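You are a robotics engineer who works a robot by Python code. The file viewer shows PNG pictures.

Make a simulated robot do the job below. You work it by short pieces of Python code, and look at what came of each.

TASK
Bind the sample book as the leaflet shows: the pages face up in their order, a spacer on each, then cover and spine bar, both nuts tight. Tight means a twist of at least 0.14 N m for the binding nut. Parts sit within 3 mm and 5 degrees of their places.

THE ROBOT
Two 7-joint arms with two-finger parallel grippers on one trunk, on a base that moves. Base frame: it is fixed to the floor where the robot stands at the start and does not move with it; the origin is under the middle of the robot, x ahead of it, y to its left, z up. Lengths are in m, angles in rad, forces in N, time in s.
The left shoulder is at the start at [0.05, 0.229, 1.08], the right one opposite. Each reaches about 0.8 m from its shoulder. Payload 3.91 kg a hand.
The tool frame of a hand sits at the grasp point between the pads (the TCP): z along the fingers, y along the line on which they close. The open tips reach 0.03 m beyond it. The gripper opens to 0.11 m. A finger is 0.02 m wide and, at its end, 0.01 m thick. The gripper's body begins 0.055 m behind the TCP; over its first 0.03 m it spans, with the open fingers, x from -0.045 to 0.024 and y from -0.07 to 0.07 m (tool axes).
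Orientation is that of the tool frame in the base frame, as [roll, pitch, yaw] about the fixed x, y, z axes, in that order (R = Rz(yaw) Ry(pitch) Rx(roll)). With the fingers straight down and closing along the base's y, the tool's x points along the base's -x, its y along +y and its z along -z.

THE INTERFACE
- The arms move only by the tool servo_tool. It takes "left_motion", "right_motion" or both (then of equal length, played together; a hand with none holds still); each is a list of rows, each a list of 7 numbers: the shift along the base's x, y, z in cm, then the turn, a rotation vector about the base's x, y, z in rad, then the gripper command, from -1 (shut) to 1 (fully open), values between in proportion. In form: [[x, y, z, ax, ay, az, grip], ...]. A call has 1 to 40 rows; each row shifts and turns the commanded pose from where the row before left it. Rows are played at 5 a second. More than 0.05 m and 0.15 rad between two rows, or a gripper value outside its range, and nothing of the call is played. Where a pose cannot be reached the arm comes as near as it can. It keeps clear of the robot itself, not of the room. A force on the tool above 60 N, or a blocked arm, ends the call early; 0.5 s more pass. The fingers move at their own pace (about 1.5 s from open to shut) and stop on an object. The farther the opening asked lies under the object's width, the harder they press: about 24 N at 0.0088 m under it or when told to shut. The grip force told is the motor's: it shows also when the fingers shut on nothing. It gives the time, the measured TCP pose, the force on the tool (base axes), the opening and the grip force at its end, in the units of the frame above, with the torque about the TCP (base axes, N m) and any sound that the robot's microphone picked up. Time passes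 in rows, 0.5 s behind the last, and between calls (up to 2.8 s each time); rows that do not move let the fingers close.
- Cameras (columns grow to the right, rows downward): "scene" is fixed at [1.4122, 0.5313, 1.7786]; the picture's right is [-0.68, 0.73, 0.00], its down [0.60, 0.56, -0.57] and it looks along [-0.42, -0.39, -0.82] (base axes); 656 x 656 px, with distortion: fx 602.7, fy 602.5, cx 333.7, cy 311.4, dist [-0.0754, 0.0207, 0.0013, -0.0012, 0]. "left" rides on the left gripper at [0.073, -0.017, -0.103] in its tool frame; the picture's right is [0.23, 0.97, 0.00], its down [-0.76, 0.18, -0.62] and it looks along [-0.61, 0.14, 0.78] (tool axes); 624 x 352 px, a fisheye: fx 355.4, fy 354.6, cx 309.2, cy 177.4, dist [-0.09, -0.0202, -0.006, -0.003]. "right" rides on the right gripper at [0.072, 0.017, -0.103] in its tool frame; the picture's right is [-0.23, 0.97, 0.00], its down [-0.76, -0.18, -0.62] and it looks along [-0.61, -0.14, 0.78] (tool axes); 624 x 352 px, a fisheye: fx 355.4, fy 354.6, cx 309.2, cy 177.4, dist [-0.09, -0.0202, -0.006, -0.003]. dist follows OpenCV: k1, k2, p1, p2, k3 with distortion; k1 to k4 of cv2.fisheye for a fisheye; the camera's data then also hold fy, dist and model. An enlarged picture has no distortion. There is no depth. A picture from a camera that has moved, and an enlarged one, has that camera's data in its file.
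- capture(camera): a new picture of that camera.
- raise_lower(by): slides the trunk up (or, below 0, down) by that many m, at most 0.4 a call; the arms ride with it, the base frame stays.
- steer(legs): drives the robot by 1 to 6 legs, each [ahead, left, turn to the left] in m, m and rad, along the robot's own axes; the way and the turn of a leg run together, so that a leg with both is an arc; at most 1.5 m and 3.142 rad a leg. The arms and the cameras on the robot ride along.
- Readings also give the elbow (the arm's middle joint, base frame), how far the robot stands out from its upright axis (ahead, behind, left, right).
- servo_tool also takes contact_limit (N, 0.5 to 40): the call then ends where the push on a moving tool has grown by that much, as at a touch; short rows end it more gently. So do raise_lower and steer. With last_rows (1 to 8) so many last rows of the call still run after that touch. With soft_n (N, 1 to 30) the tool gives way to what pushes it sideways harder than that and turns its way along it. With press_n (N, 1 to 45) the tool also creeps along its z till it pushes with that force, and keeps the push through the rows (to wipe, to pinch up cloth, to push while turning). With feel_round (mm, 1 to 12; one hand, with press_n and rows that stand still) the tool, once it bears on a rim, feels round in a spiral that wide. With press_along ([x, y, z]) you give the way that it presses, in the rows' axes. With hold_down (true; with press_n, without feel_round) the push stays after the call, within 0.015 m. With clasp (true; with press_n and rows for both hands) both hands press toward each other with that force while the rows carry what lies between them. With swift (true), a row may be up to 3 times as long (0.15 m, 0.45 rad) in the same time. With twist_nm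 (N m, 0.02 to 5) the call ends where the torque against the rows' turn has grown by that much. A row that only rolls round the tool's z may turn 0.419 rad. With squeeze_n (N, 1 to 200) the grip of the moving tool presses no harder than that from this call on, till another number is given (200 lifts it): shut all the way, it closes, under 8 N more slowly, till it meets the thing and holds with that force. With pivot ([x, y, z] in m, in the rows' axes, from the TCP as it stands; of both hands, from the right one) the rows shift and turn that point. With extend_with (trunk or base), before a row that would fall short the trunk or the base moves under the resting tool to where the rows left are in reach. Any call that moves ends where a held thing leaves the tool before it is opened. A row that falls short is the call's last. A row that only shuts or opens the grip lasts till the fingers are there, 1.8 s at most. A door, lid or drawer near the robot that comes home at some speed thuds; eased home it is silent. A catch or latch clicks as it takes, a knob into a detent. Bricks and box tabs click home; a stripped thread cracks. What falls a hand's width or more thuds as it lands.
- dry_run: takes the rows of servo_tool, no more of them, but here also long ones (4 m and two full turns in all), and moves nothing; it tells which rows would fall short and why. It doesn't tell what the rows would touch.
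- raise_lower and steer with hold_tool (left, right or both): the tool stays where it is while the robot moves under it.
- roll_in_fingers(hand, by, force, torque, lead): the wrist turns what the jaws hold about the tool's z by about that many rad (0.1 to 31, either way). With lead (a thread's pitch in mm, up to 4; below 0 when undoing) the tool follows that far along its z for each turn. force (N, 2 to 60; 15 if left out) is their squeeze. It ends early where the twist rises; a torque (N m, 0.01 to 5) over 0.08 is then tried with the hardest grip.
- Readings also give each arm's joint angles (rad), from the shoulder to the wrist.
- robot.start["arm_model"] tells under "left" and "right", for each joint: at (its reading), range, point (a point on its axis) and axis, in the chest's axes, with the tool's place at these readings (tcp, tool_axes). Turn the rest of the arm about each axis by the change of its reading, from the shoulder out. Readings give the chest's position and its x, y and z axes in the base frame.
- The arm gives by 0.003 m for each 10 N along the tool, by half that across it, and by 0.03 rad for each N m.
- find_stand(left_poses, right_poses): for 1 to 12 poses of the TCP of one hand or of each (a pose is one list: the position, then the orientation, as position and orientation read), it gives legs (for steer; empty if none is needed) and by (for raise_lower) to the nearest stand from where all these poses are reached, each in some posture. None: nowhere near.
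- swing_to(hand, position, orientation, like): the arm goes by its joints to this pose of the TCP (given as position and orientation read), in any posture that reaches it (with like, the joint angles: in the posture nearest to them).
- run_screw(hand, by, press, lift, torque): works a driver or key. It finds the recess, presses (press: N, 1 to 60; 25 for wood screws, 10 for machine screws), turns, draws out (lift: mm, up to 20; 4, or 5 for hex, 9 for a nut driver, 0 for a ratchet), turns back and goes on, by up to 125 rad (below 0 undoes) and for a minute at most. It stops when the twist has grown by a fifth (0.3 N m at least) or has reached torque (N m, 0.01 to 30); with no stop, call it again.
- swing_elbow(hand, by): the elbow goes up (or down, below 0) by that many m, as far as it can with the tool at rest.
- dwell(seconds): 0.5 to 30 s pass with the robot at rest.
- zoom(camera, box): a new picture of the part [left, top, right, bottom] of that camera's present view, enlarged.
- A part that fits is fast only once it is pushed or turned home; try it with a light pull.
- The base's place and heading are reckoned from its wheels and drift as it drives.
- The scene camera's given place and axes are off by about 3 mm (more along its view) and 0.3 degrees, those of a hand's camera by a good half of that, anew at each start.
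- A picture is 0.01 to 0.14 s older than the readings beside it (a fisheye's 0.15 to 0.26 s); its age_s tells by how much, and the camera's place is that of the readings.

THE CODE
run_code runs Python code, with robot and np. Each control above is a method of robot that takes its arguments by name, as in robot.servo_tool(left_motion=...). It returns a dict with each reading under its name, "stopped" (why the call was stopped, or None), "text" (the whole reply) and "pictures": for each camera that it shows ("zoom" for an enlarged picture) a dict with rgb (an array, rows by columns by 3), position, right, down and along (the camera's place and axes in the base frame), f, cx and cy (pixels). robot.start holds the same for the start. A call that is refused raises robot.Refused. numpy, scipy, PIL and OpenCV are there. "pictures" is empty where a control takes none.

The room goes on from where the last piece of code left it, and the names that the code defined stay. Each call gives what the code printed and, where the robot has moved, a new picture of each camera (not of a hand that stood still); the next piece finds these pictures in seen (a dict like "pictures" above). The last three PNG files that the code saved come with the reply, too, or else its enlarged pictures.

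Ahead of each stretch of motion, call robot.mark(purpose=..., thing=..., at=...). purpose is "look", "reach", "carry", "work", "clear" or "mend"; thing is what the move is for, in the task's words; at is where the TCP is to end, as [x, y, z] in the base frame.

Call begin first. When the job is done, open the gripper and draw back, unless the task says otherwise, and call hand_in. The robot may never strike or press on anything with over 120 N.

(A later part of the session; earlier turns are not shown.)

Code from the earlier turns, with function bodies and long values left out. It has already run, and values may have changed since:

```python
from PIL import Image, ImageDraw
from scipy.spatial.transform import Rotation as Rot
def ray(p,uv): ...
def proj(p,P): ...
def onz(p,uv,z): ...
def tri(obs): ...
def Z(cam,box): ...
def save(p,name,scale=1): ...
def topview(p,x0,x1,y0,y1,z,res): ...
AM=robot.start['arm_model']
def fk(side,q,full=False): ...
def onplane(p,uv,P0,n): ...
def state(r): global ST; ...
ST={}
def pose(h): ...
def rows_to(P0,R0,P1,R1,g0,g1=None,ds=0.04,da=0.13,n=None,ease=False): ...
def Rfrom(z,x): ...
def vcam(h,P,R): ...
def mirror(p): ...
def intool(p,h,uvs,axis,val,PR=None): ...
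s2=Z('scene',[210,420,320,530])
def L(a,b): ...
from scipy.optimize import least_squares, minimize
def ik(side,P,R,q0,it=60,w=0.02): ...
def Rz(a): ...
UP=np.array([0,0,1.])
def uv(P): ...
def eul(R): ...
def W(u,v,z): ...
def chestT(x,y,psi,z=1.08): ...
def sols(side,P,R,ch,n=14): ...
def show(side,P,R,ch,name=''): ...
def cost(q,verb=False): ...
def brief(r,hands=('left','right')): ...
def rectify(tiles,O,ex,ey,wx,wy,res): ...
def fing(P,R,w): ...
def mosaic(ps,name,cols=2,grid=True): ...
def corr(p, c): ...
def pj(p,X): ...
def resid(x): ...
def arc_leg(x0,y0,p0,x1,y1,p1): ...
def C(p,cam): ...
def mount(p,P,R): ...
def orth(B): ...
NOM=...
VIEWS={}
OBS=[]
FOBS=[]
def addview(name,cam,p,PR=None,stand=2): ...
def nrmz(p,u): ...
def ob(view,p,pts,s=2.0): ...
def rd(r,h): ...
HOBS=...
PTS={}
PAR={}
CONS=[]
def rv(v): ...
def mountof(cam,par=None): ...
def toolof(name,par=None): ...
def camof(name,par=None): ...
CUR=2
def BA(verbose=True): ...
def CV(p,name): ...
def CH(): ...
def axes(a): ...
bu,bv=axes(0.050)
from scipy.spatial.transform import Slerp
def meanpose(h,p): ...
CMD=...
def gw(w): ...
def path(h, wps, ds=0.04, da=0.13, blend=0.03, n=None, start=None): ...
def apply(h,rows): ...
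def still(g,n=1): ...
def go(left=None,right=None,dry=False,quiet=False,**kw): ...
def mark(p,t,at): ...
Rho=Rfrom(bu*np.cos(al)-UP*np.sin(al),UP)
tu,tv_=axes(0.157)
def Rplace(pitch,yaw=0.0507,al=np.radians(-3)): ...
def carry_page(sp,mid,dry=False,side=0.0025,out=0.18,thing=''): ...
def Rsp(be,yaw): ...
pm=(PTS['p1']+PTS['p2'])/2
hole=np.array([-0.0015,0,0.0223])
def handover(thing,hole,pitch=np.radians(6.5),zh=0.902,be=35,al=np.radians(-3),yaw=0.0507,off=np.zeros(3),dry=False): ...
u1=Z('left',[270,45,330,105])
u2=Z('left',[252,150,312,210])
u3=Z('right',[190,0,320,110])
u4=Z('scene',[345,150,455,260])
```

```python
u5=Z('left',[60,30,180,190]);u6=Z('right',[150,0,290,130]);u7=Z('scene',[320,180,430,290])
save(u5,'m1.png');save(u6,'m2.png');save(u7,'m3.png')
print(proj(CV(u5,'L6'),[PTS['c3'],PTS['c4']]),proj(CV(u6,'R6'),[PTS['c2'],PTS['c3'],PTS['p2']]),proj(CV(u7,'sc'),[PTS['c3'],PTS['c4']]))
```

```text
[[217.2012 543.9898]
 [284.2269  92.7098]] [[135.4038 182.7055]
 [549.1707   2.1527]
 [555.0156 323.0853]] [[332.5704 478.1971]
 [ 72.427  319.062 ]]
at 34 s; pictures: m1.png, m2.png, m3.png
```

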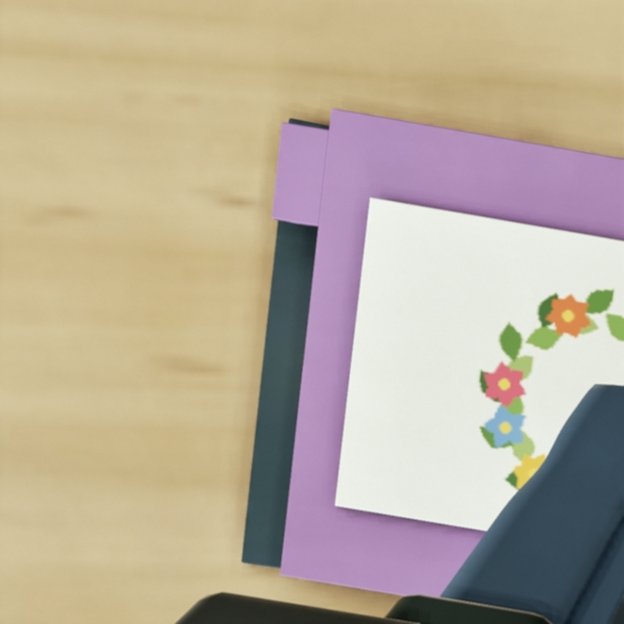

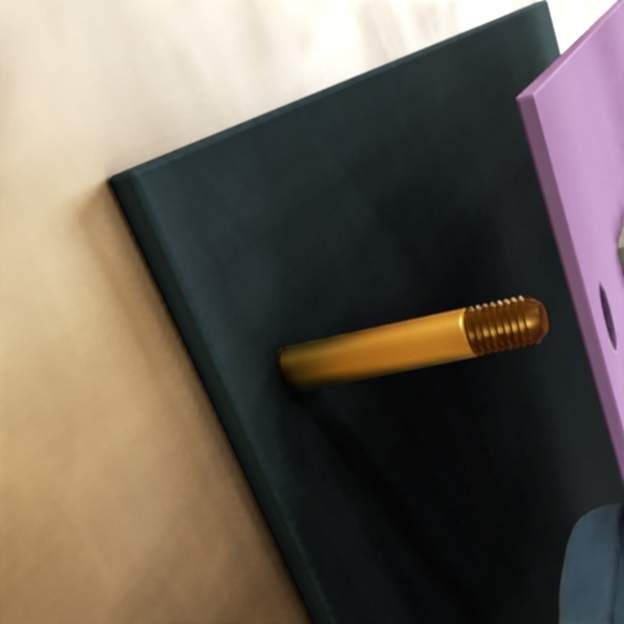

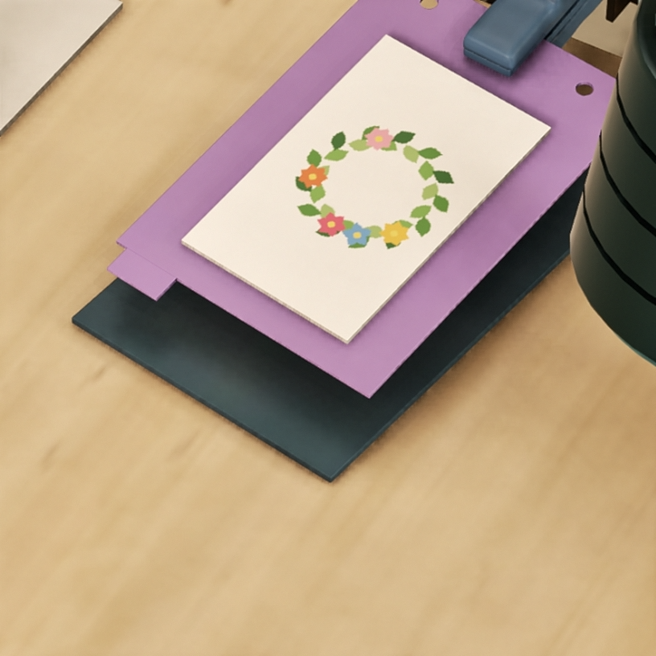

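```python
import inspect
ob('L6',u5,dict(c3=(242,562),c4=(289,119),q4=(370,198),q3=(335,506),e3=(281,575),e4=(332,109)),1.5)
ob('L6',u1,dict(hA=(328,325),e1=(473,112),q1=(87,256)),1.5);ob('L6',u2,dict(hB=(326,326),e2=(395,559),q2=(85,309)),1.5)
ob('sc',u4,dict(hA=(280,183),hB=(434,269),e1=(250,142),q1=(237,215),q2=(401,308),q3=(198,518),q4=(34,421),e3=(219,574)),1.2)
ob('sc',u7,dict(e4=(117,243),c3=(331,479),c4=(72,319)),1.2)
ob('R6',u3,dict(hB=(479,333),e2=(390,74),q2=(510,249),p2=(408,335)),2);ob('R6',u6,dict(c2=(131,174),c3=(547,1)),2.5)
VSIG=[.0015]*3+[.004]*3
def BA(verbose=True,keep=None):
    sg={'mleft':[.002,.002,.004]+[.004]*3,'mright':[.002,.002,.004]+[.004]*3,'fing':[.0005,.0007,.0007]}
    for n,v in VIEWS.items():
        sg['v'+n]=[.008]*3+[.01]*3 if v['cam']=='scene' else VSIG
        if v['stand'] not in(None,CUR): sg['s%d'%v['stand']]=[.008,.008,.01]
    cnt={}
    for o in OBS: cnt.setdefault(o[1],set()).add(o[0])
    pn=[n for n in cnt if len(cnt[n])>1]
    for n in pn:
        if n not in PTS:
            A=np.zeros((3,3));b=np.zeros(3)
            for o in OBS:
                if o[1]==n:
                    c,B=camof(o[0]);d=B@np.r_[o[2],1];d/=np.linalg.norm(d);M=np.eye(3)-np.outer(d,d);A+=M;b+=M@c
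            PTS[n]=np.linalg.solve(A,b)
    keys=list(sg);idx=np.cumsum([0]+[len(sg[k]) for k in keys]);S=np.concatenate([sg[k] for k in keys]);N=idx[-1]
    x0=np.r_[np.concatenate([PAR.get(k,np.zeros(len(sg[k]))) for k in keys]),np.concatenate([PTS[n] for n in pn])]
    oo=[o for o in OBS if o[1] in pn];pi={n:i for i,n in enumerate(pn)};vn_=list(VIEWS);vi=np.array([vn_.index(o[0]) for o in oo]);pj_=np.array([pi[o[1]] for o in oo]);uu=np.array([o[2] for o in oo]);ss=np.array([o[3] for o in oo])[:,None]
    def f(x):
        par={k:x[idx[i]:idx[i+1]] for i,k in enumerate(keys)};X=x[N:].reshape(-1,3);cams={n:camof(n,par) for n in VIEWS}
        cs=np.array([cams[n][0] for n in vn_]);Bs=np.array([cams[n][1] for n in vn_])
        d=np.einsum('nij,ni->nj',Bs[vi],X[pj_]-cs[vi]);r=[x[:N]/S,((d[:,:2]/d[:,2:]-uu)/ss).ravel()]
        g=par['fing'];mm={h:mountof(h,par) for h in NOM}
        fp=lambda sx,sy,w:np.array([sx*(0.01+g[0]),sy*(w/2+0.0006+g[1]),0.03+g[2]])
        for cam,sx,sy,w,u,s in FOBS:
            t,B=mm[cam];d=B.T@(fp(sx,sy,w)-t);r.append((d[:2]/d[2]-u)/s)
        for vn,hn,sx,sy,w,u,s in HOBS:
            c,B=cams[vn];P,R=toolof(hn,par);d=B.T@(P+R@fp(sx,sy,w)-c);r.append((d[:2]/d[2]-u)/s)
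        D={n:X[pi[n]] for n in pn}
        for cf in CONS: r.append(np.atleast_1d(cf(D)))
        return np.concatenate(r)
    s=least_squares(f,x0,x_scale=0.003,loss='soft_l1',f_scale=2.0,max_nfev=20)
    for i,k in enumerate(keys): PAR[k]=s.x[idx[i]:idx[i+1]].copy()
    for n in pn: PTS[n]=s.x[N+3*pi[n]:N+3*pi[n]+3].copy()
    rr=f(s.x)
    if verbose:
        print('cost',s.cost,len(rr)-len(x0))
        for k in keys: print(k,(PAR[k]*1000).round(1),end='; ')
        print();e=rr[N:N+2*len(oo)].reshape(-1,2)
        print('bad',[(o[0],o[1],x.round(1).tolist()) for o,x in zip(oo,e) if np.abs(x).max()>2.5], 'other',rr[N+2*len(oo):].round(1))
BA()
for n in('p1','hA','p2','hB','c1','c2','c3','c4','e1','e2','e3','e4','q1','q2'): print(n,PTS[n])
P,R=toolof('R6')
for n in('hA','hB','e1','e2','e3','e4'): print(n,(PTS[n]-P)@R*1000)
```

```text
cost 84.45382075820379 177
mleft [-0.2  1.4  2.2 -3.5 -2.2 -2.1]; mright [ 1.   1.8 -1.2 -1.9  0.  -2. ]; fing [-0.1  1.1 -0.6]; vsc [  0.    6.2   4.6 -11.5   4.3  -2. ]; vL0 [ 0.5  1.4 -0.1  0.2 -0.9 -1.8]; s0 [-2.1  4.4  4. ]; vR0 [ 0.1 -0.2 -0.1 -0.8  0.  -0.6]; vR1 [-0.7 -1.  -0.7 -6.9 -2.3  8.1]; vL2 [-0.  -0.1  0.7  0.7  0.4  0.6]; s1 [-0.9 -2.8  3.1]; vL3 [-0.2 -0.2 -0.7 -0.2  3.7  1.4]; vL4 [-1.1  0.5 -1.1  0.2 -0.   0.6]; vR4 [-1.8  0.   0.1  1.   0.2  1.4]; vL5 [ 4.3  0.   0.6  3.3  0.7 -0.3]; vL6 [  0.9   0.2   2.3   3.3  -4.5 -29.1]; vR6 [-0.5 -0.8 -0.7 -1.4  0.4  0.5]; 
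bad [] other [ 0.1 -0.  -0.1  0.6 -0.2 -0.2  1.2 -0.5 -0.  -0.8  0.3  0.3  0.   2.   0.4 -0.9  6.5  0.5 -5.4 -2.6 -4.4  2.  -1.7 -0.4 -0.4 -0.3 -1.5  0.3  0.6  0.3 -0.8
  0.2 -1.   0.2 -0.2  0.2  1.1  0.1  0.5  0.5 -1.3 -0.6  0.2  1.2 -0.5  0.6 -0.4  0.1  0.4 -0.3  0.   0.1  0.2 -0.3 -0.1]
p1 [ 0.6259 -0.0347  0.8933]
hA [ 0.6191 -0.0343  0.9022]
p2 [0.6224 0.0335 0.8932]
hB [0.6159 0.0337 0.9013]
c1 [ 0.614  -0.0585  0.8618]
c2 [0.6084 0.0558 0.862 ]
c3 [0.7853 0.0643 0.8616]
c4 [ 0.7916 -0.0496  0.862 ]
e1 [ 0.6101 -0.0562  0.9026]
e2 [0.605  0.0541 0.9022]
e3 [0.7637 0.0611 0.8829]
e4 [ 0.7695 -0.0485  0.8839]
q1 [ 0.6419 -0.0353  0.9016]
q2 [0.6382 0.0366 0.9006]
hA [-32.8637   1.6383  14.1296]
hB [35.1819  1.0661 17.9679]
e1 [-53.7215   0.7667   2.9709]
e2 [56.5302  0.9424  9.1571]
e3 [ 47.2603   0.2816 168.8512]
e4 [-62.371    0.7313 163.4234]
at 34 s; pictures: none, as the robot has not moved
```

```python
for p in (seen['left'],u1,u2,u5): print(p['position'],p['right'],p['along'],p['f'],p['cx'],p['cy'],p['age_s'])
lc=robot.capture(camera='left')['pictures']['left']
print(lc['position'],lc['right'])
print(ray(lc,(301,75)),ray(u1,(328,325)));print(ray(lc,(283,182)),ray(u2,(326,326)));print(ray(lc,(81,171)),ray(u5,(242,562)))
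P,R=fk('left',ST['left_joint angles']);c,Rc=CH();print(c+Rc@P,Rot.from_matrix(Rc@R@pose('left')[1].T).as_rotvec())
print(mount(lc,*pose('left')))
save(lc,'m1.png',2)
```

```text
[0.6319 0.0157 1.119 ] [-0.9628 -0.2362  0.1312] [-0.1441  0.0381 -0.9888] 355.4 309.2 177.4 0.249
[0.6319 0.0157 1.119 ] [-0.9628 -0.2362  0.1312] [-0.1441  0.0381 -0.9888] 2327.8 376.3 1019.0 0.249
[0.6319 0.0157 1.119 ] [-0.9628 -0.2362  0.1312] [-0.1441  0.0381 -0.9888] 2327.8 492.8 294.1 0.249
[0.6319 0.0157 1.119 ] [-0.9628 -0.2362  0.1312] [-0.1441  0.0381 -0.9888] 908.1 974.4 579.6 0.249
[0.6319 0.0157 1.119 ] [-0.9628 -0.2362  0.1312]
[[-0.0504 -0.2367 -0.9703]] [[-0.0537 -0.2362 -0.9702]]
[[-0.0757  0.068  -0.9948]] [[-0.078   0.0682 -0.9946]]
[[ 0.4913  0.16   -0.8562]] [[ 0.4957  0.1633 -0.853 ]]
[0.6143 0.0142 0.9924] [ 0.0019 -0.0004  0.0002]
[ 0.0724 -0.0178 -0.1014  0.2284  0.9736  0.0013 -0.6076  0.1415  0.7815]
at 34 s; pictures: m1.png
```

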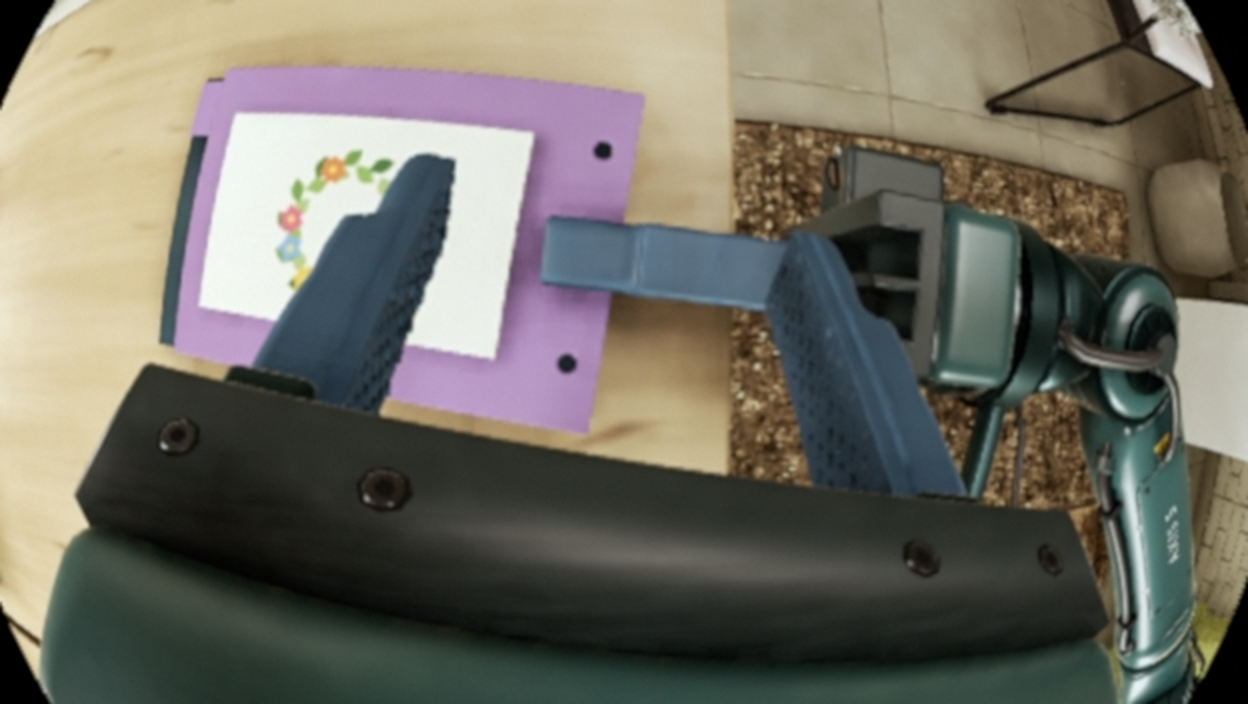

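```python
r=state(robot.dwell(seconds=0.5));brief(r)
lc=robot.capture(camera='left')['pictures']['left'];rc=robot.capture(camera='right')['pictures']['right']
u1=Z('left',[270,45,330,105]);u2=Z('left',[252,150,312,210]);u5=Z('left',[60,30,180,190])
u3=Z('right',[190,0,320,110]);u6=Z('right',[150,0,290,130]);u4=Z('scene',[345,150,455,260])
mosaic([u1,u2],'m1.png');mosaic([u5,u3],'m2.png');mosaic([u6],'m3.png',1)
```

```text
t 34.5 stopped None
left [0.6139 0.0154 0.9943] [ 3.141 -0.614 -1.524] F [-0.4, 0.3, 0.5] M [-0.02, -0.01, -0.02] w 0.0702 g 0.2 q [1.709, 0.445, -1.763, 1.881, -2.101, 1.246, 1.388]
right [ 0.6026 -0.002   0.903 ] [ 1.687 -0.005  1.671] F [0.6, 0.2, 0.0] M [0.0, 0.0, -0.04] w 0.0009 g 23.9 q [0.656, 0.36, -0.806, 1.304, -1.052, 0.857, -3.016]
base [0.4641, 0.5024, -1.346] chest [0.4644, 0.501, 1.1592] out [0.559, 0.295, 0.405, 0.399]
at 34 s; pictures: scene, m1.png, m2.png, m3.png
```

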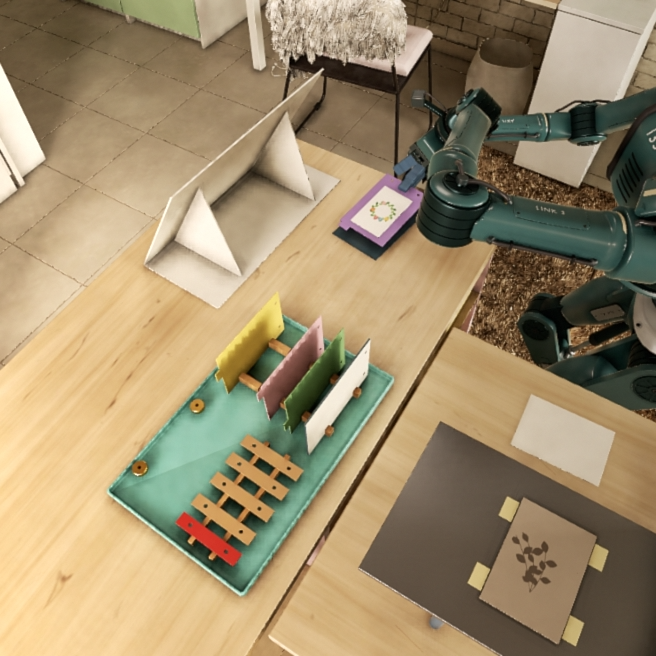

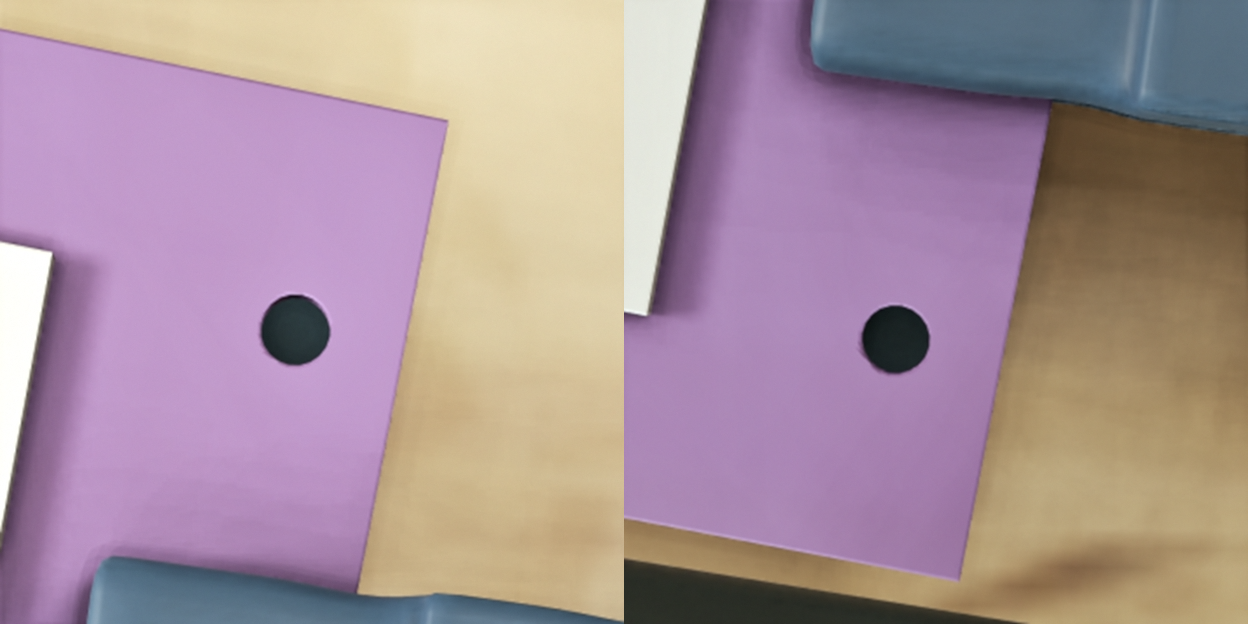

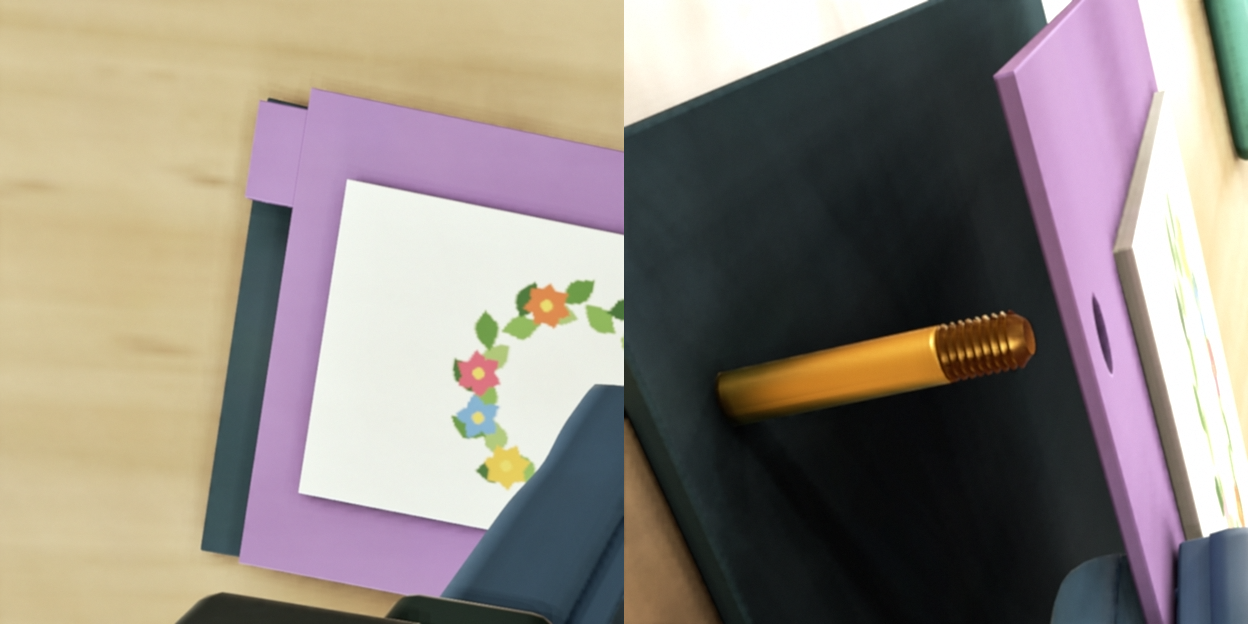

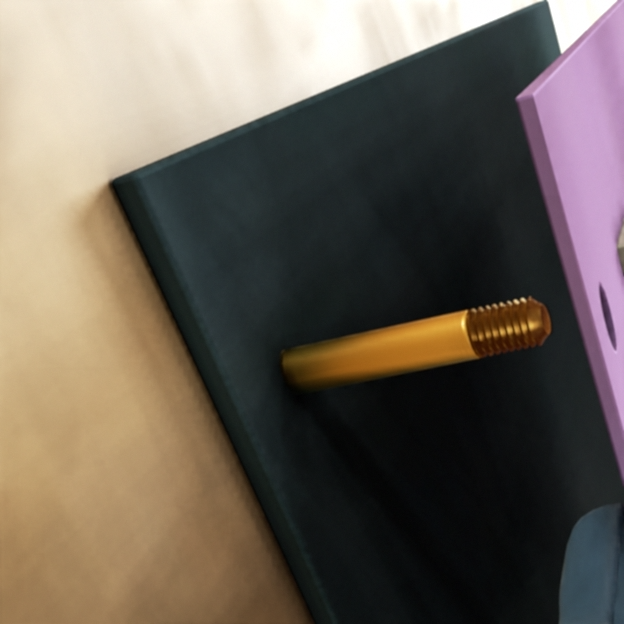

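```python
OBS[:]=[o for o in OBS if o[0] not in('L6','R6','L5') and o[1] not in('k0','k1','k2')]
HOBS[:]=[o for o in HOBS if o[0]!='L5'];VIEWS.pop('L5')
FOBS[:]=[o for o in FOBS if o[3]>0.1]
for k in('vL6','vR6'): PAR.pop(k)
addview('L6','left',u1);addview('R6','right',u3)
ob('L6',u5,dict(c3=(201,549),c4=(268,98),q4=(347,179),q3=(299,493),e3=(239,563),e4=(311,88)),1.5)
ob('L6',u1,dict(hA=(295,330),e1=(448,121),q1=(52,252)),1.5);ob('L6',u2,dict(hB=(272,339),e2=(337,580),q2=(24,316)),1.5)
ob('R6',u3,dict(hB=(479,333),e2=(390,74),q2=(510,249),p2=(410,337)),2);ob('R6',u6,dict(c2=(134,176),c3=(548,1)),2.5)
VSIG=[.001]*3+[.003]*3
BA()
for n in('p1','hA','p2','hB','c1','c2','c3','c4','e1','e2','e3','e4','q1','q2'): print(n,PTS[n])
P,R=toolof('R6');print('R6-cmd',(P-CMD['right'][0])*1000,'L6-cmd',(toolof('L6')[0]-CMD['left'][0])*1000)
for n in('hA','hB','e1','e2','e3','e4'): print(n,(PTS[n]-P)@R*1000)
```

```text
cost 32.80651310728777 156
mleft [-0.2  0.9  4.1 -2.7 -2.3 -2.9]; mright [ 1.   1.1  0.8 -2.6 -0.3 -2.1]; fing [-0.1  0.4 -0.1]; vsc [  0.8   2.1   0.9 -10.5   5.3  -4.2]; vL0 [ 0.4  0.5  0.2 -0.6 -1.3 -1.3]; s0 [0.5 5.  2.7]; vR0 [ 0.1 -0.   0.  -0.1 -0.1 -0.3]; vR1 [-0.5 -0.3 -0.5 -6.1 -0.5  8. ]; vL2 [ 0.  -0.   0.7  0.4  0.2  0.2]; s1 [ 0.9 -2.3  1.5]; vL3 [ 0.6  0.  -0.5  0.2  1.3 -0.6]; vL4 [-0.6 -0.1 -0.1  0.1 -0.4 -0.1]; vR4 [-0.   0.1  0.2  1.  -0.9  0.3]; vL6 [-0.  -0.5 -0.1 -0.   1.7 -0.2]; vR6 [ 0.   0.4  0.1 -0.3 -0.4  0.6]; 
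bad [] other [ 0.2 -0.4 -0.1  0.7 -0.6 -0.1  0.5 -0.  -0.4 -1.2  0.2  0.3 -0.1  1.7  0.3 -0.7 -0.1 -0.3 -1.2  0.3  0.3 -0.  -0.6  0.5 -0.8  0.4 -0.3  0.2  0.2 -0.4 -0.4
  0.1 -0.5  0.1  0.1  0.1  0.4 -0.2  0.   0.1  0.1 -0.3 -0.2]
p1 [ 0.6283 -0.0337  0.8938]
hA [ 0.6211 -0.0334  0.9024]
p2 [0.6249 0.0341 0.8938]
hB [0.6181 0.0344 0.9017]
c1 [ 0.6165 -0.0573  0.8626]
c2 [0.611  0.0563 0.8628]
c3 [0.7874 0.0647 0.8625]
c4 [ 0.7929 -0.0488  0.8625]
e1 [ 0.6121 -0.0549  0.9028]
e2 [0.6072 0.0547 0.9028]
e3 [0.7659 0.0615 0.884 ]
e4 [ 0.7709 -0.048   0.884 ]
q1 [ 0.6437 -0.0344  0.9017]
q2 [0.6404 0.0372 0.9011]
R6-cmd [-0.5016 -0.5327 -1.5821] L6-cmd [-0.1516  0.8691 -1.2461]
hA [-33.229    1.4298  15.6844]
hB [34.4444  0.944  19.6134]
e1 [-53.7713   0.5533   4.5126]
e2 [55.8005  0.8576 10.7636]
e3 [ 46.4263   0.5969 170.4715]
e4 [-63.0093   0.3158 164.3409]
at 34 s; pictures: none, as the robot has not moved
```

```python
def nudge(h,d,yaw=0.0,about=None,n=2,settle=2,g=None,**kw):
    P,R,g0=CMD[h];d=np.array(d,float);g=g0 if g is None else g
    P1=P+d if about is None else np.array(about)+Rz(yaw)@(P-about)+d
    rows=rows_to(P,R,P1,Rz(yaw)@R,g0,g,n=n)+still(g,settle)
    return go(**{h:rows},**kw)
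pm=(PTS['p1']+PTS['p2'])/2
mark('carry','purple page',CMD['right'][0]+[0.007,-0.0003,-0.016])
r=nudge('right',[0.007,-0.0003,-0.0045],yaw=0.005,about=(PTS['hA']+PTS['hB'])/2)
def holeviews(view='L6',z=None):
    p=robot.capture(camera='left')['pictures']['left'];out=[]
    for k in('p1','p2'):
        c=proj(CV(p,view),[PTS[k]])[0];out.append(Z('left',[int(c[0]-26),int(c[1]-26),int(c[0]+26),int(c[1]+26)]))
    return out
def crop(p,c,s=100,k=3):
    im=Image.fromarray(p['rgb']).crop((int(c[0]-s),int(c[1]-s),int(c[0]+s),int(c[1]+s))).resize((2*s*k,2*s*k),Image.LANCZOS);return {'rgb':np.array(im)}
hv=holeviews();mosaic([crop(p,(312,312)) for p in hv],'m1.png')
print([proj(CV(p,'L6'),[PTS[k]]) for p,k in zip(hv,('p1','p2'))])
u3=Z('right',[190,0,320,110]);save(u3,'m2.png')
```

```text
right P [ 0.6099 -0.0018  0.8992] err mm [ 0.3 -0.1 -0.8] mrad [-4.  3.  1.] F [0.3, -0.2, 0.3] M [0.02, 0.08, -0.04] w 0.0009 g 24.4 
   q [0.641, 0.314, -0.759, 1.272, -1.11, 0.895, -3.011] elbow [0.253 0.145 0.928]
t 35.3 stopped None {'left_mean force': [0.05, 0.22, -0.34], 'right_mean force': [0.11, 0.04, 0.32], 'stops so far': 1} chest z 1.1588
[array([[317.9696, 325.1833]]), array([[319.42  , 313.4916]])]
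at 35 s; pictures: scene, right, m1.png, m2.png
```

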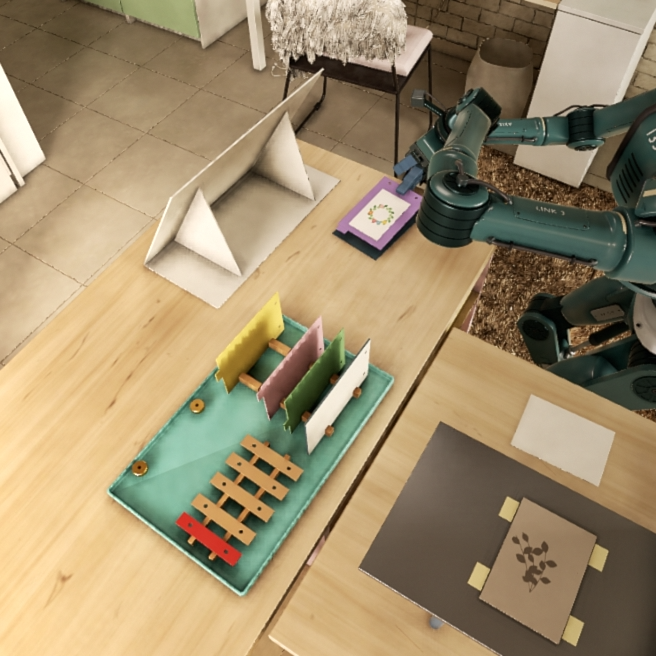

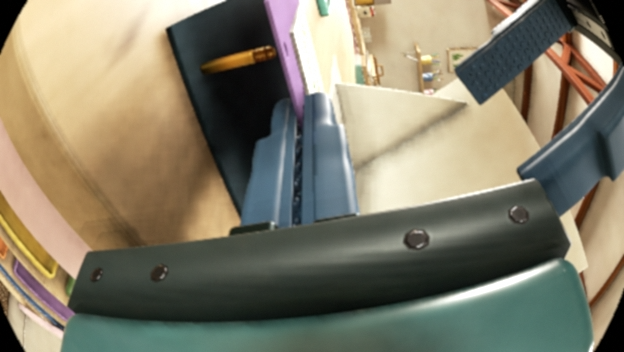

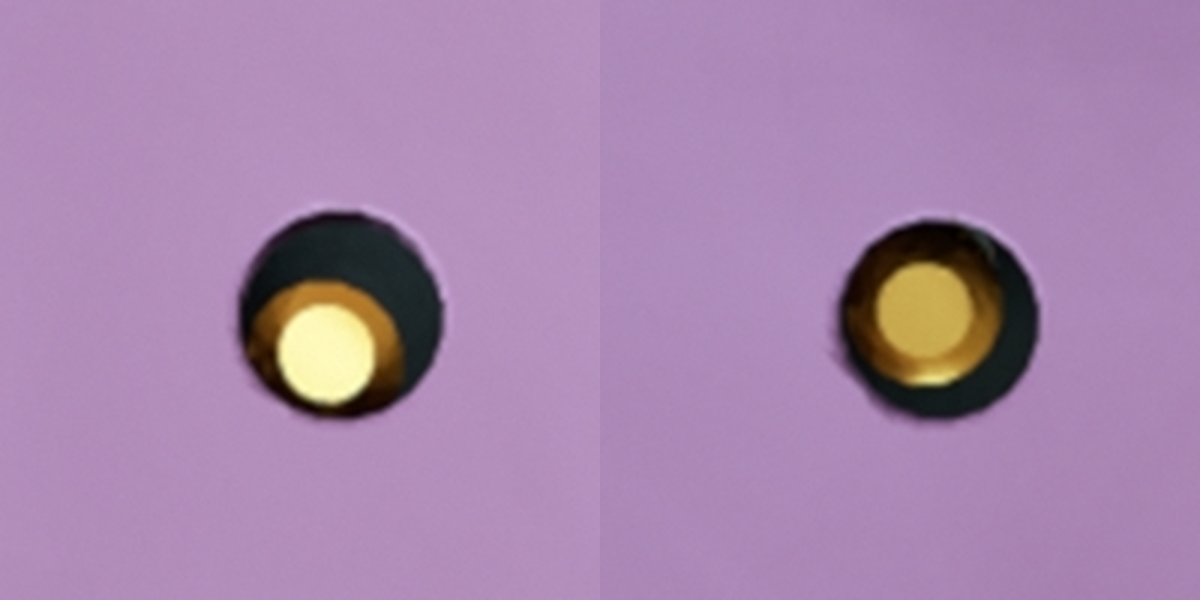

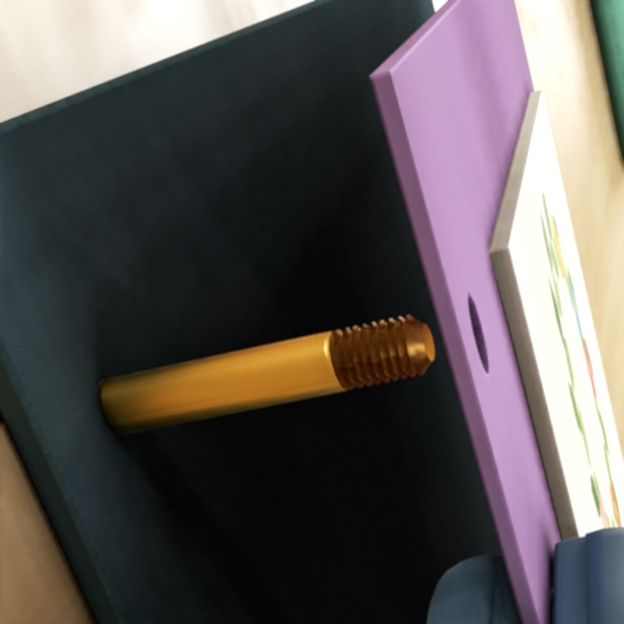

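```python
r=nudge('right',[0.0004,0.0001,-0.012],n=4,contact_limit=3)
hv=holeviews();mosaic([crop(p,(312,312)) for p in hv],'m1.png')
u3=Z('right',[170,0,370,200]);save(u3,'m2.png')
```

```text
right P [ 0.6107 -0.003   0.8859] err mm [ 0.7 -1.4 -2.1] mrad [-4.  3.  1.] F [-0.6, 0.7, 0.5] M [0.01, 0.04, -0.02] w 0.0009 g 24.2 
   q [0.583, 0.244, -0.641, 1.237, -1.227, 0.972, -3.012] elbow [0.272 0.157 0.914]
t 36.8 stopped None {'left_mean force': [-0.06, -0.12, 0.18], 'right_mean force': [-0.24, -0.07, -0.3], 'stops so far': 1} chest z 1.1601
at 37 s; pictures: scene, right, m1.png, m2.png
```

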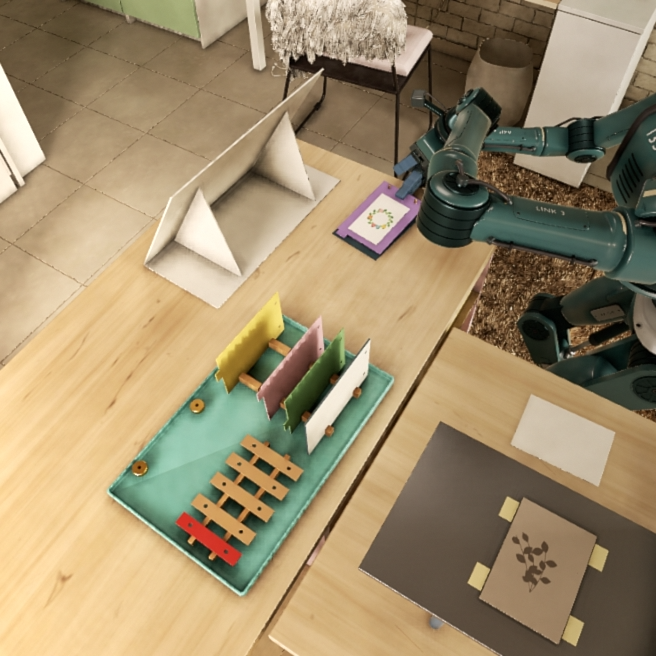

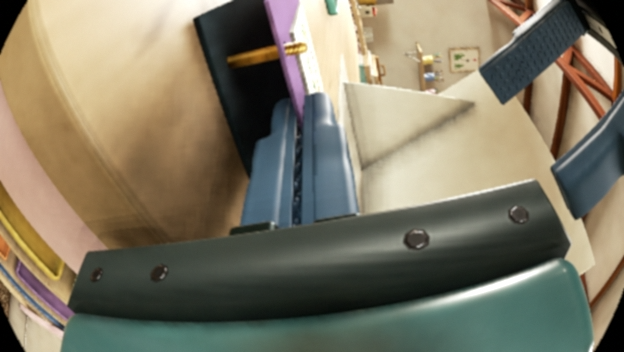

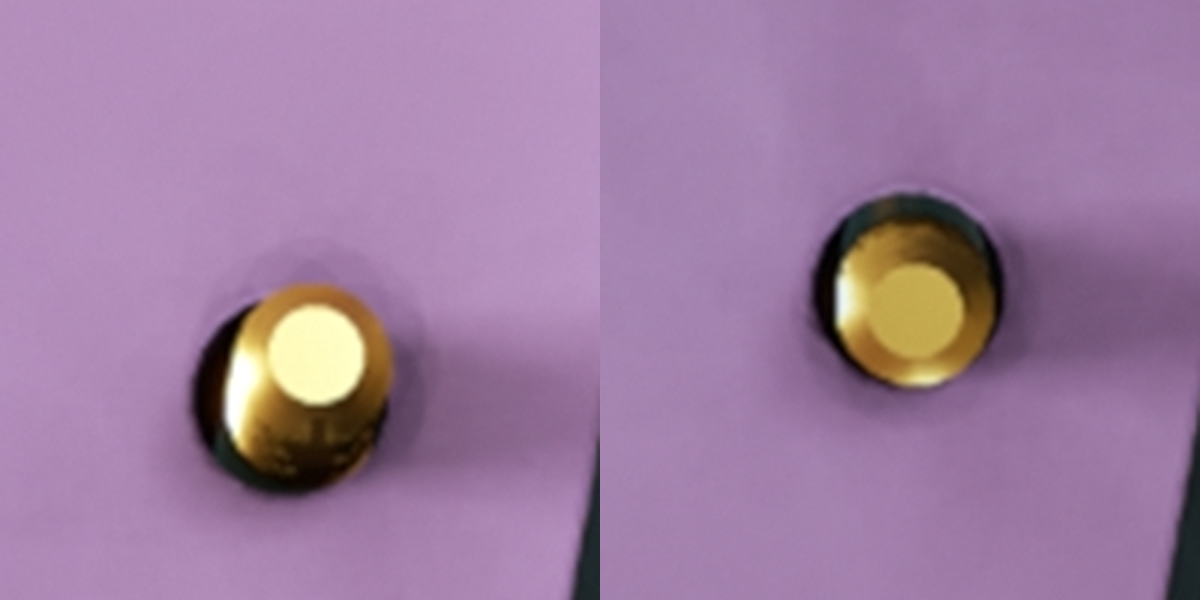

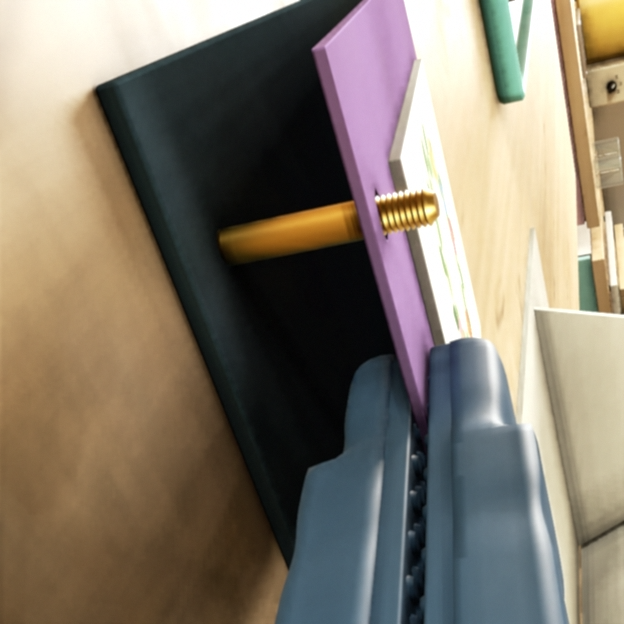

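```python
def release_page(thing,w=0.011,rise=0.0):
    P,R,_=CMD['right'];a=R[:,2]
    mark('clear',thing,P-0.045*a)
    rows=[[0,0,rise*100,0,0,0,gw(w)]]+still(gw(w))
    rows+=[list(map(float,np.r_[-a*s*100,0,0,0,gw(w)])) for s in(0.003,0.005,0.006,0.006,0.007,0.009,0.009)]+still(gw(w),2)
    return go(right=rows)
r=release_page('purple page')
u3=Z('right',[150,0,330,150]);u5=Z('left',[70,10,340,230]);mosaic([u3,u5],'m1.png')
```

```text
right P [ 0.5657 -0.0078  0.8924] err mm [ 0.1 -1.3 -0.7] mrad [-2.  4.  1.] F [-0.8, 0.1, -0.1] M [0.01, -0.04, -0.01] w 0.011 g 0.0 
   q [0.552, 0.34, -0.595, 1.306, -1.182, 1.025, -3.005] elbow [0.243 0.168 0.915]
t 39.3 stopped None {'left_mean force': [0.24, -0.33, 0.02], 'right_mean force': [0.07, -0.08, 0.09], 'stops so far': 1} chest z 1.1601
at 39 s; pictures: scene, right, m1.png
```

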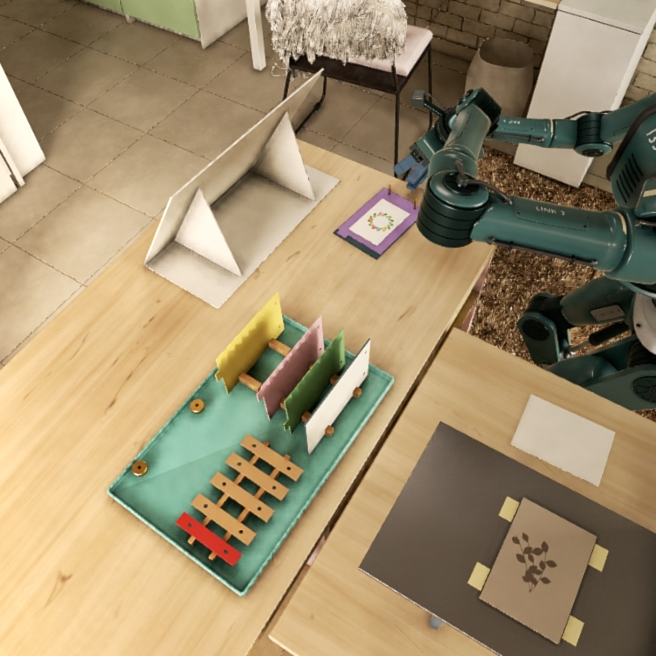

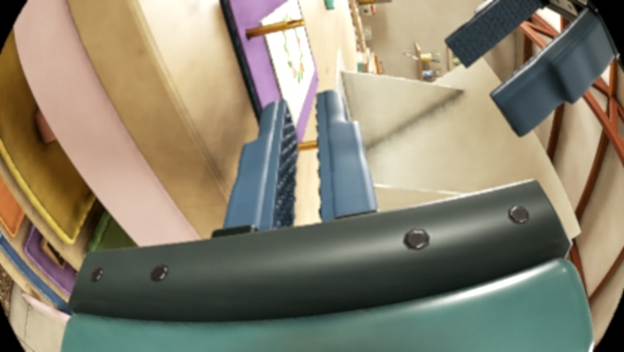

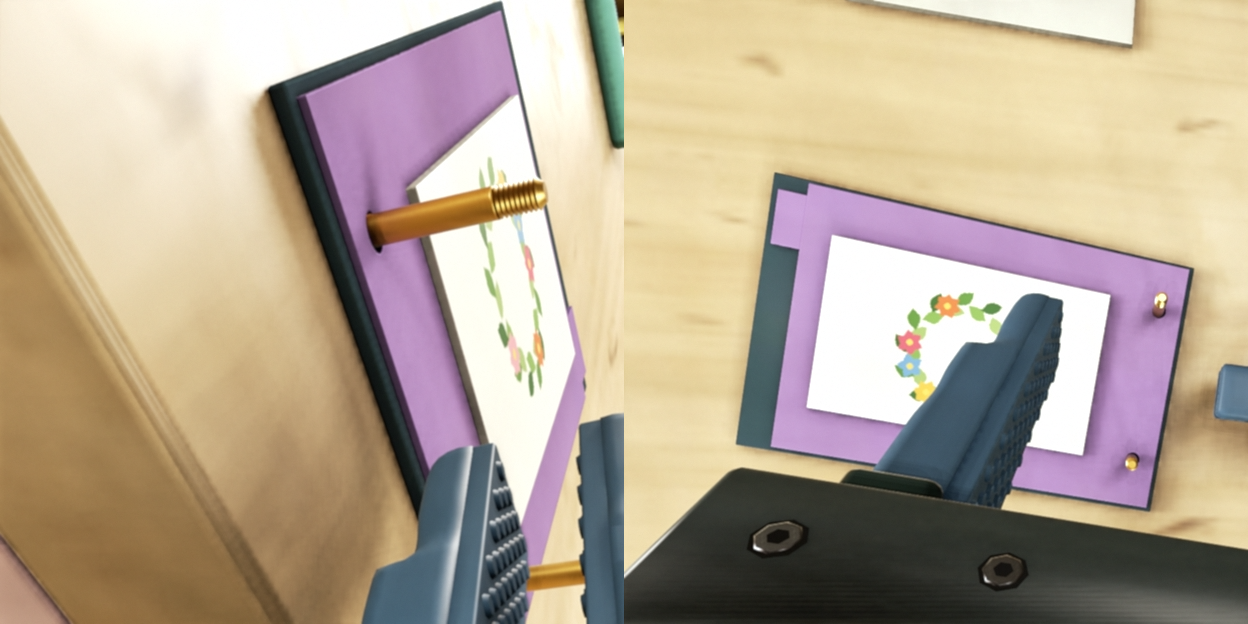

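```python
S2c=CV(s2,'sc')
rails=onz(S2c,[(326,140),(354,158),(445,217),(472,236),(44,497),(69,512),(166,582),(192,600)],0.8755)
def tt(P): P=np.array(P);return np.stack([P@tu,P@tv_,P[...,2]],-1)
print(tt(rails))
for k in '12345':
    a,b=PTS['s%sa'%k],PTS['s%sb'%k];d=b-a;print(k,tt((a+b)/2),np.arctan2(-d[0],d[1]),np.linalg.norm(d))
print('covf',tt(PTS['covf']),'grf',tt(PTS['grf']))
def sp_pose(k,be,dv=0.004,depth=0.007,dyaw=0.0):
    a,b=PTS['s%sa'%k],PTS['s%sb'%k];d=b-a;yaw=np.arctan2(-d[0],d[1]);R=Rsp(be,yaw+dyaw)
    c_=(a+b)/2+dv*d/np.linalg.norm(d);c_[2]=0.8765-depth
    return c_-0.03*R[:,2]+0.01*R[:,0],R
def wd(P,R,h='left'):
    c,Rc=CH();return np.linalg.norm(P-0.19*R[:,2]-c-Rc@np.array(AM[h]['point'][1]))
for be in (35,40,45): print(be,[round(wd(*sp_pose(k,be)),3) for k in '12345'])
Ps,Rs=sp_pose('3',42)
Ppark=np.array([0.505,-0.006,0.945])
def to_spacer(Ps,Rs,hover=0.035,zt=1.04,w=0.028):
    P=CMD['left'][0];a=P+0.25*(Ps-P);a[2]=zt;b=Ps.copy();b[2]=zt
    return path('left',[(a,None,gw(0.05)),(b,Rs,gw(w)),(Ps+hover*UP,None)],ds=0.043,blend=0.045)
ll=to_spacer(Ps,Rs)+still(gw(0.028),2)
rr=path('right',[(CMD['right'][0]+[-0.03,0,0.008],None),(Ppark,Rho,gw(0.04))],n=len(ll)-2)
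go(ll,rr,dry=True)
go(ll+rows_to(Ps+0.035*UP,Rs,Ps,Rs,gw(0.028)),dry=True)
```

```text
[[ 1.2232 -0.0027  0.8755]
 [ 1.2231  0.0068  0.8755]
 [ 1.2229  0.0374  0.8755]
 [ 1.2232  0.0466  0.8755]
 [ 1.3405 -0.0036  0.8755]
 [ 1.3399  0.0042  0.8755]
 [ 1.3399  0.0361  0.8755]
 [ 1.3397  0.0444  0.8755]]
1 [1.235  0.0203 0.877 ] 0.1573487083702664 0.06828715226953566
2 [1.2722 0.0201 0.8772] 0.16167974874936028 0.06825716532889041
3 [1.3106 0.0208 0.8771] 0.15667021232136424 0.06844625037150504
4 [1.3528 0.0195 0.8772] 0.1558148457386052 0.06843038363205581
5 [1.3877 0.0194 0.8778] 0.15845699012940737 0.06847649625389539
covf [1.1945 0.0623 0.9768] grf [1.1804 0.015  0.9729]
35 [np.float64(0.537), np.float64(0.57), np.float64(0.604), np.float64(0.643), np.float64(0.674)]
40 [np.float64(0.533), np.float64(0.565), np.float64(0.6), np.float64(0.639), np.float64(0.671)]
45 [np.float64(0.529), np.float64(0.562), np.float64(0.597), np.float64(0.636), np.float64(0.668)]
23 every row is in reach
24 every row is in reach
at 39 s; pictures: scene
```

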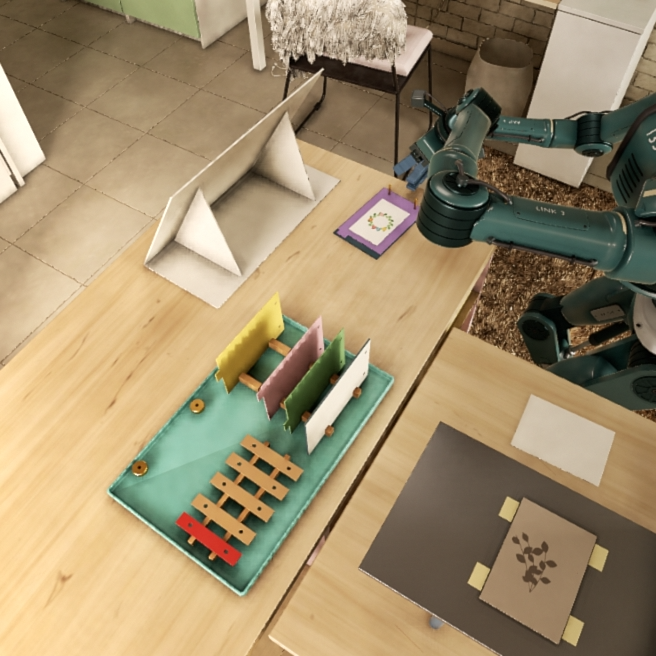

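```python
mark('reach','spacer',Ps)
r=go(ll,rr)
addview('L7','left',robot.capture(camera='left')['pictures']['left']);addview('R7','right',robot.capture(camera='right')['pictures']['right'])
v1=Z('left',[200,20,420,240]);v2=Z('right',[230,30,380,180]);mosaic([v1,v2],'m1.png')
for k in '1234': print(k,proj(CV(v1,'L7'),[PTS['s%sa'%k],PTS['s%sb'%k]]).round(1).tolist())
print(proj(CV(v2,'R7'),[PTS['p1'],PTS['p2']]))
```

```text
left P [1.289  0.2425 0.9301] err mm [ 0.4  0.6 -3.4] mrad [2. 2. 2.] F [0.6, 0.3, 0.2] M [0.0, -0.01, -0.03] w 0.028 g 0.0 
   q [1.365, 1.384, -1.759, 0.614, -0.572, 0.927, -1.19] elbow [1.092 0.277 1.142]
right P [ 0.5052 -0.0053  0.944 ] err mm [ 0.2  0.7 -1. ] mrad [-1. -0.  2.] F [0.6, 0.0, 0.0] M [0.01, 0.01, -0.02] w 0.04 g 0.1 
   q [0.518, 0.572, -0.649, 1.473, -0.792, 0.92, -1.564] elbow [0.18  0.189 0.936]
t 44.4 stopped None {'left_mean force': [0.0, 0.04, -0.02], 'right_mean force': [-0.1, -0.28, -0.23], 'stops so far': 1} chest z 1.1627
1 [[655.1, 262.7], [607.5, 574.2]]
2 [[493.5, 223.9], [441.9, 543.8]]
3 [[317.3, 186.2], [257.8, 515.6]]
4 [[111.3, 131.5], [43.8, 471.1]]
[[573.3743 373.8846]
 [222.8123 444.2206]]
at 44 s; pictures: scene, right, left, m1.png
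```

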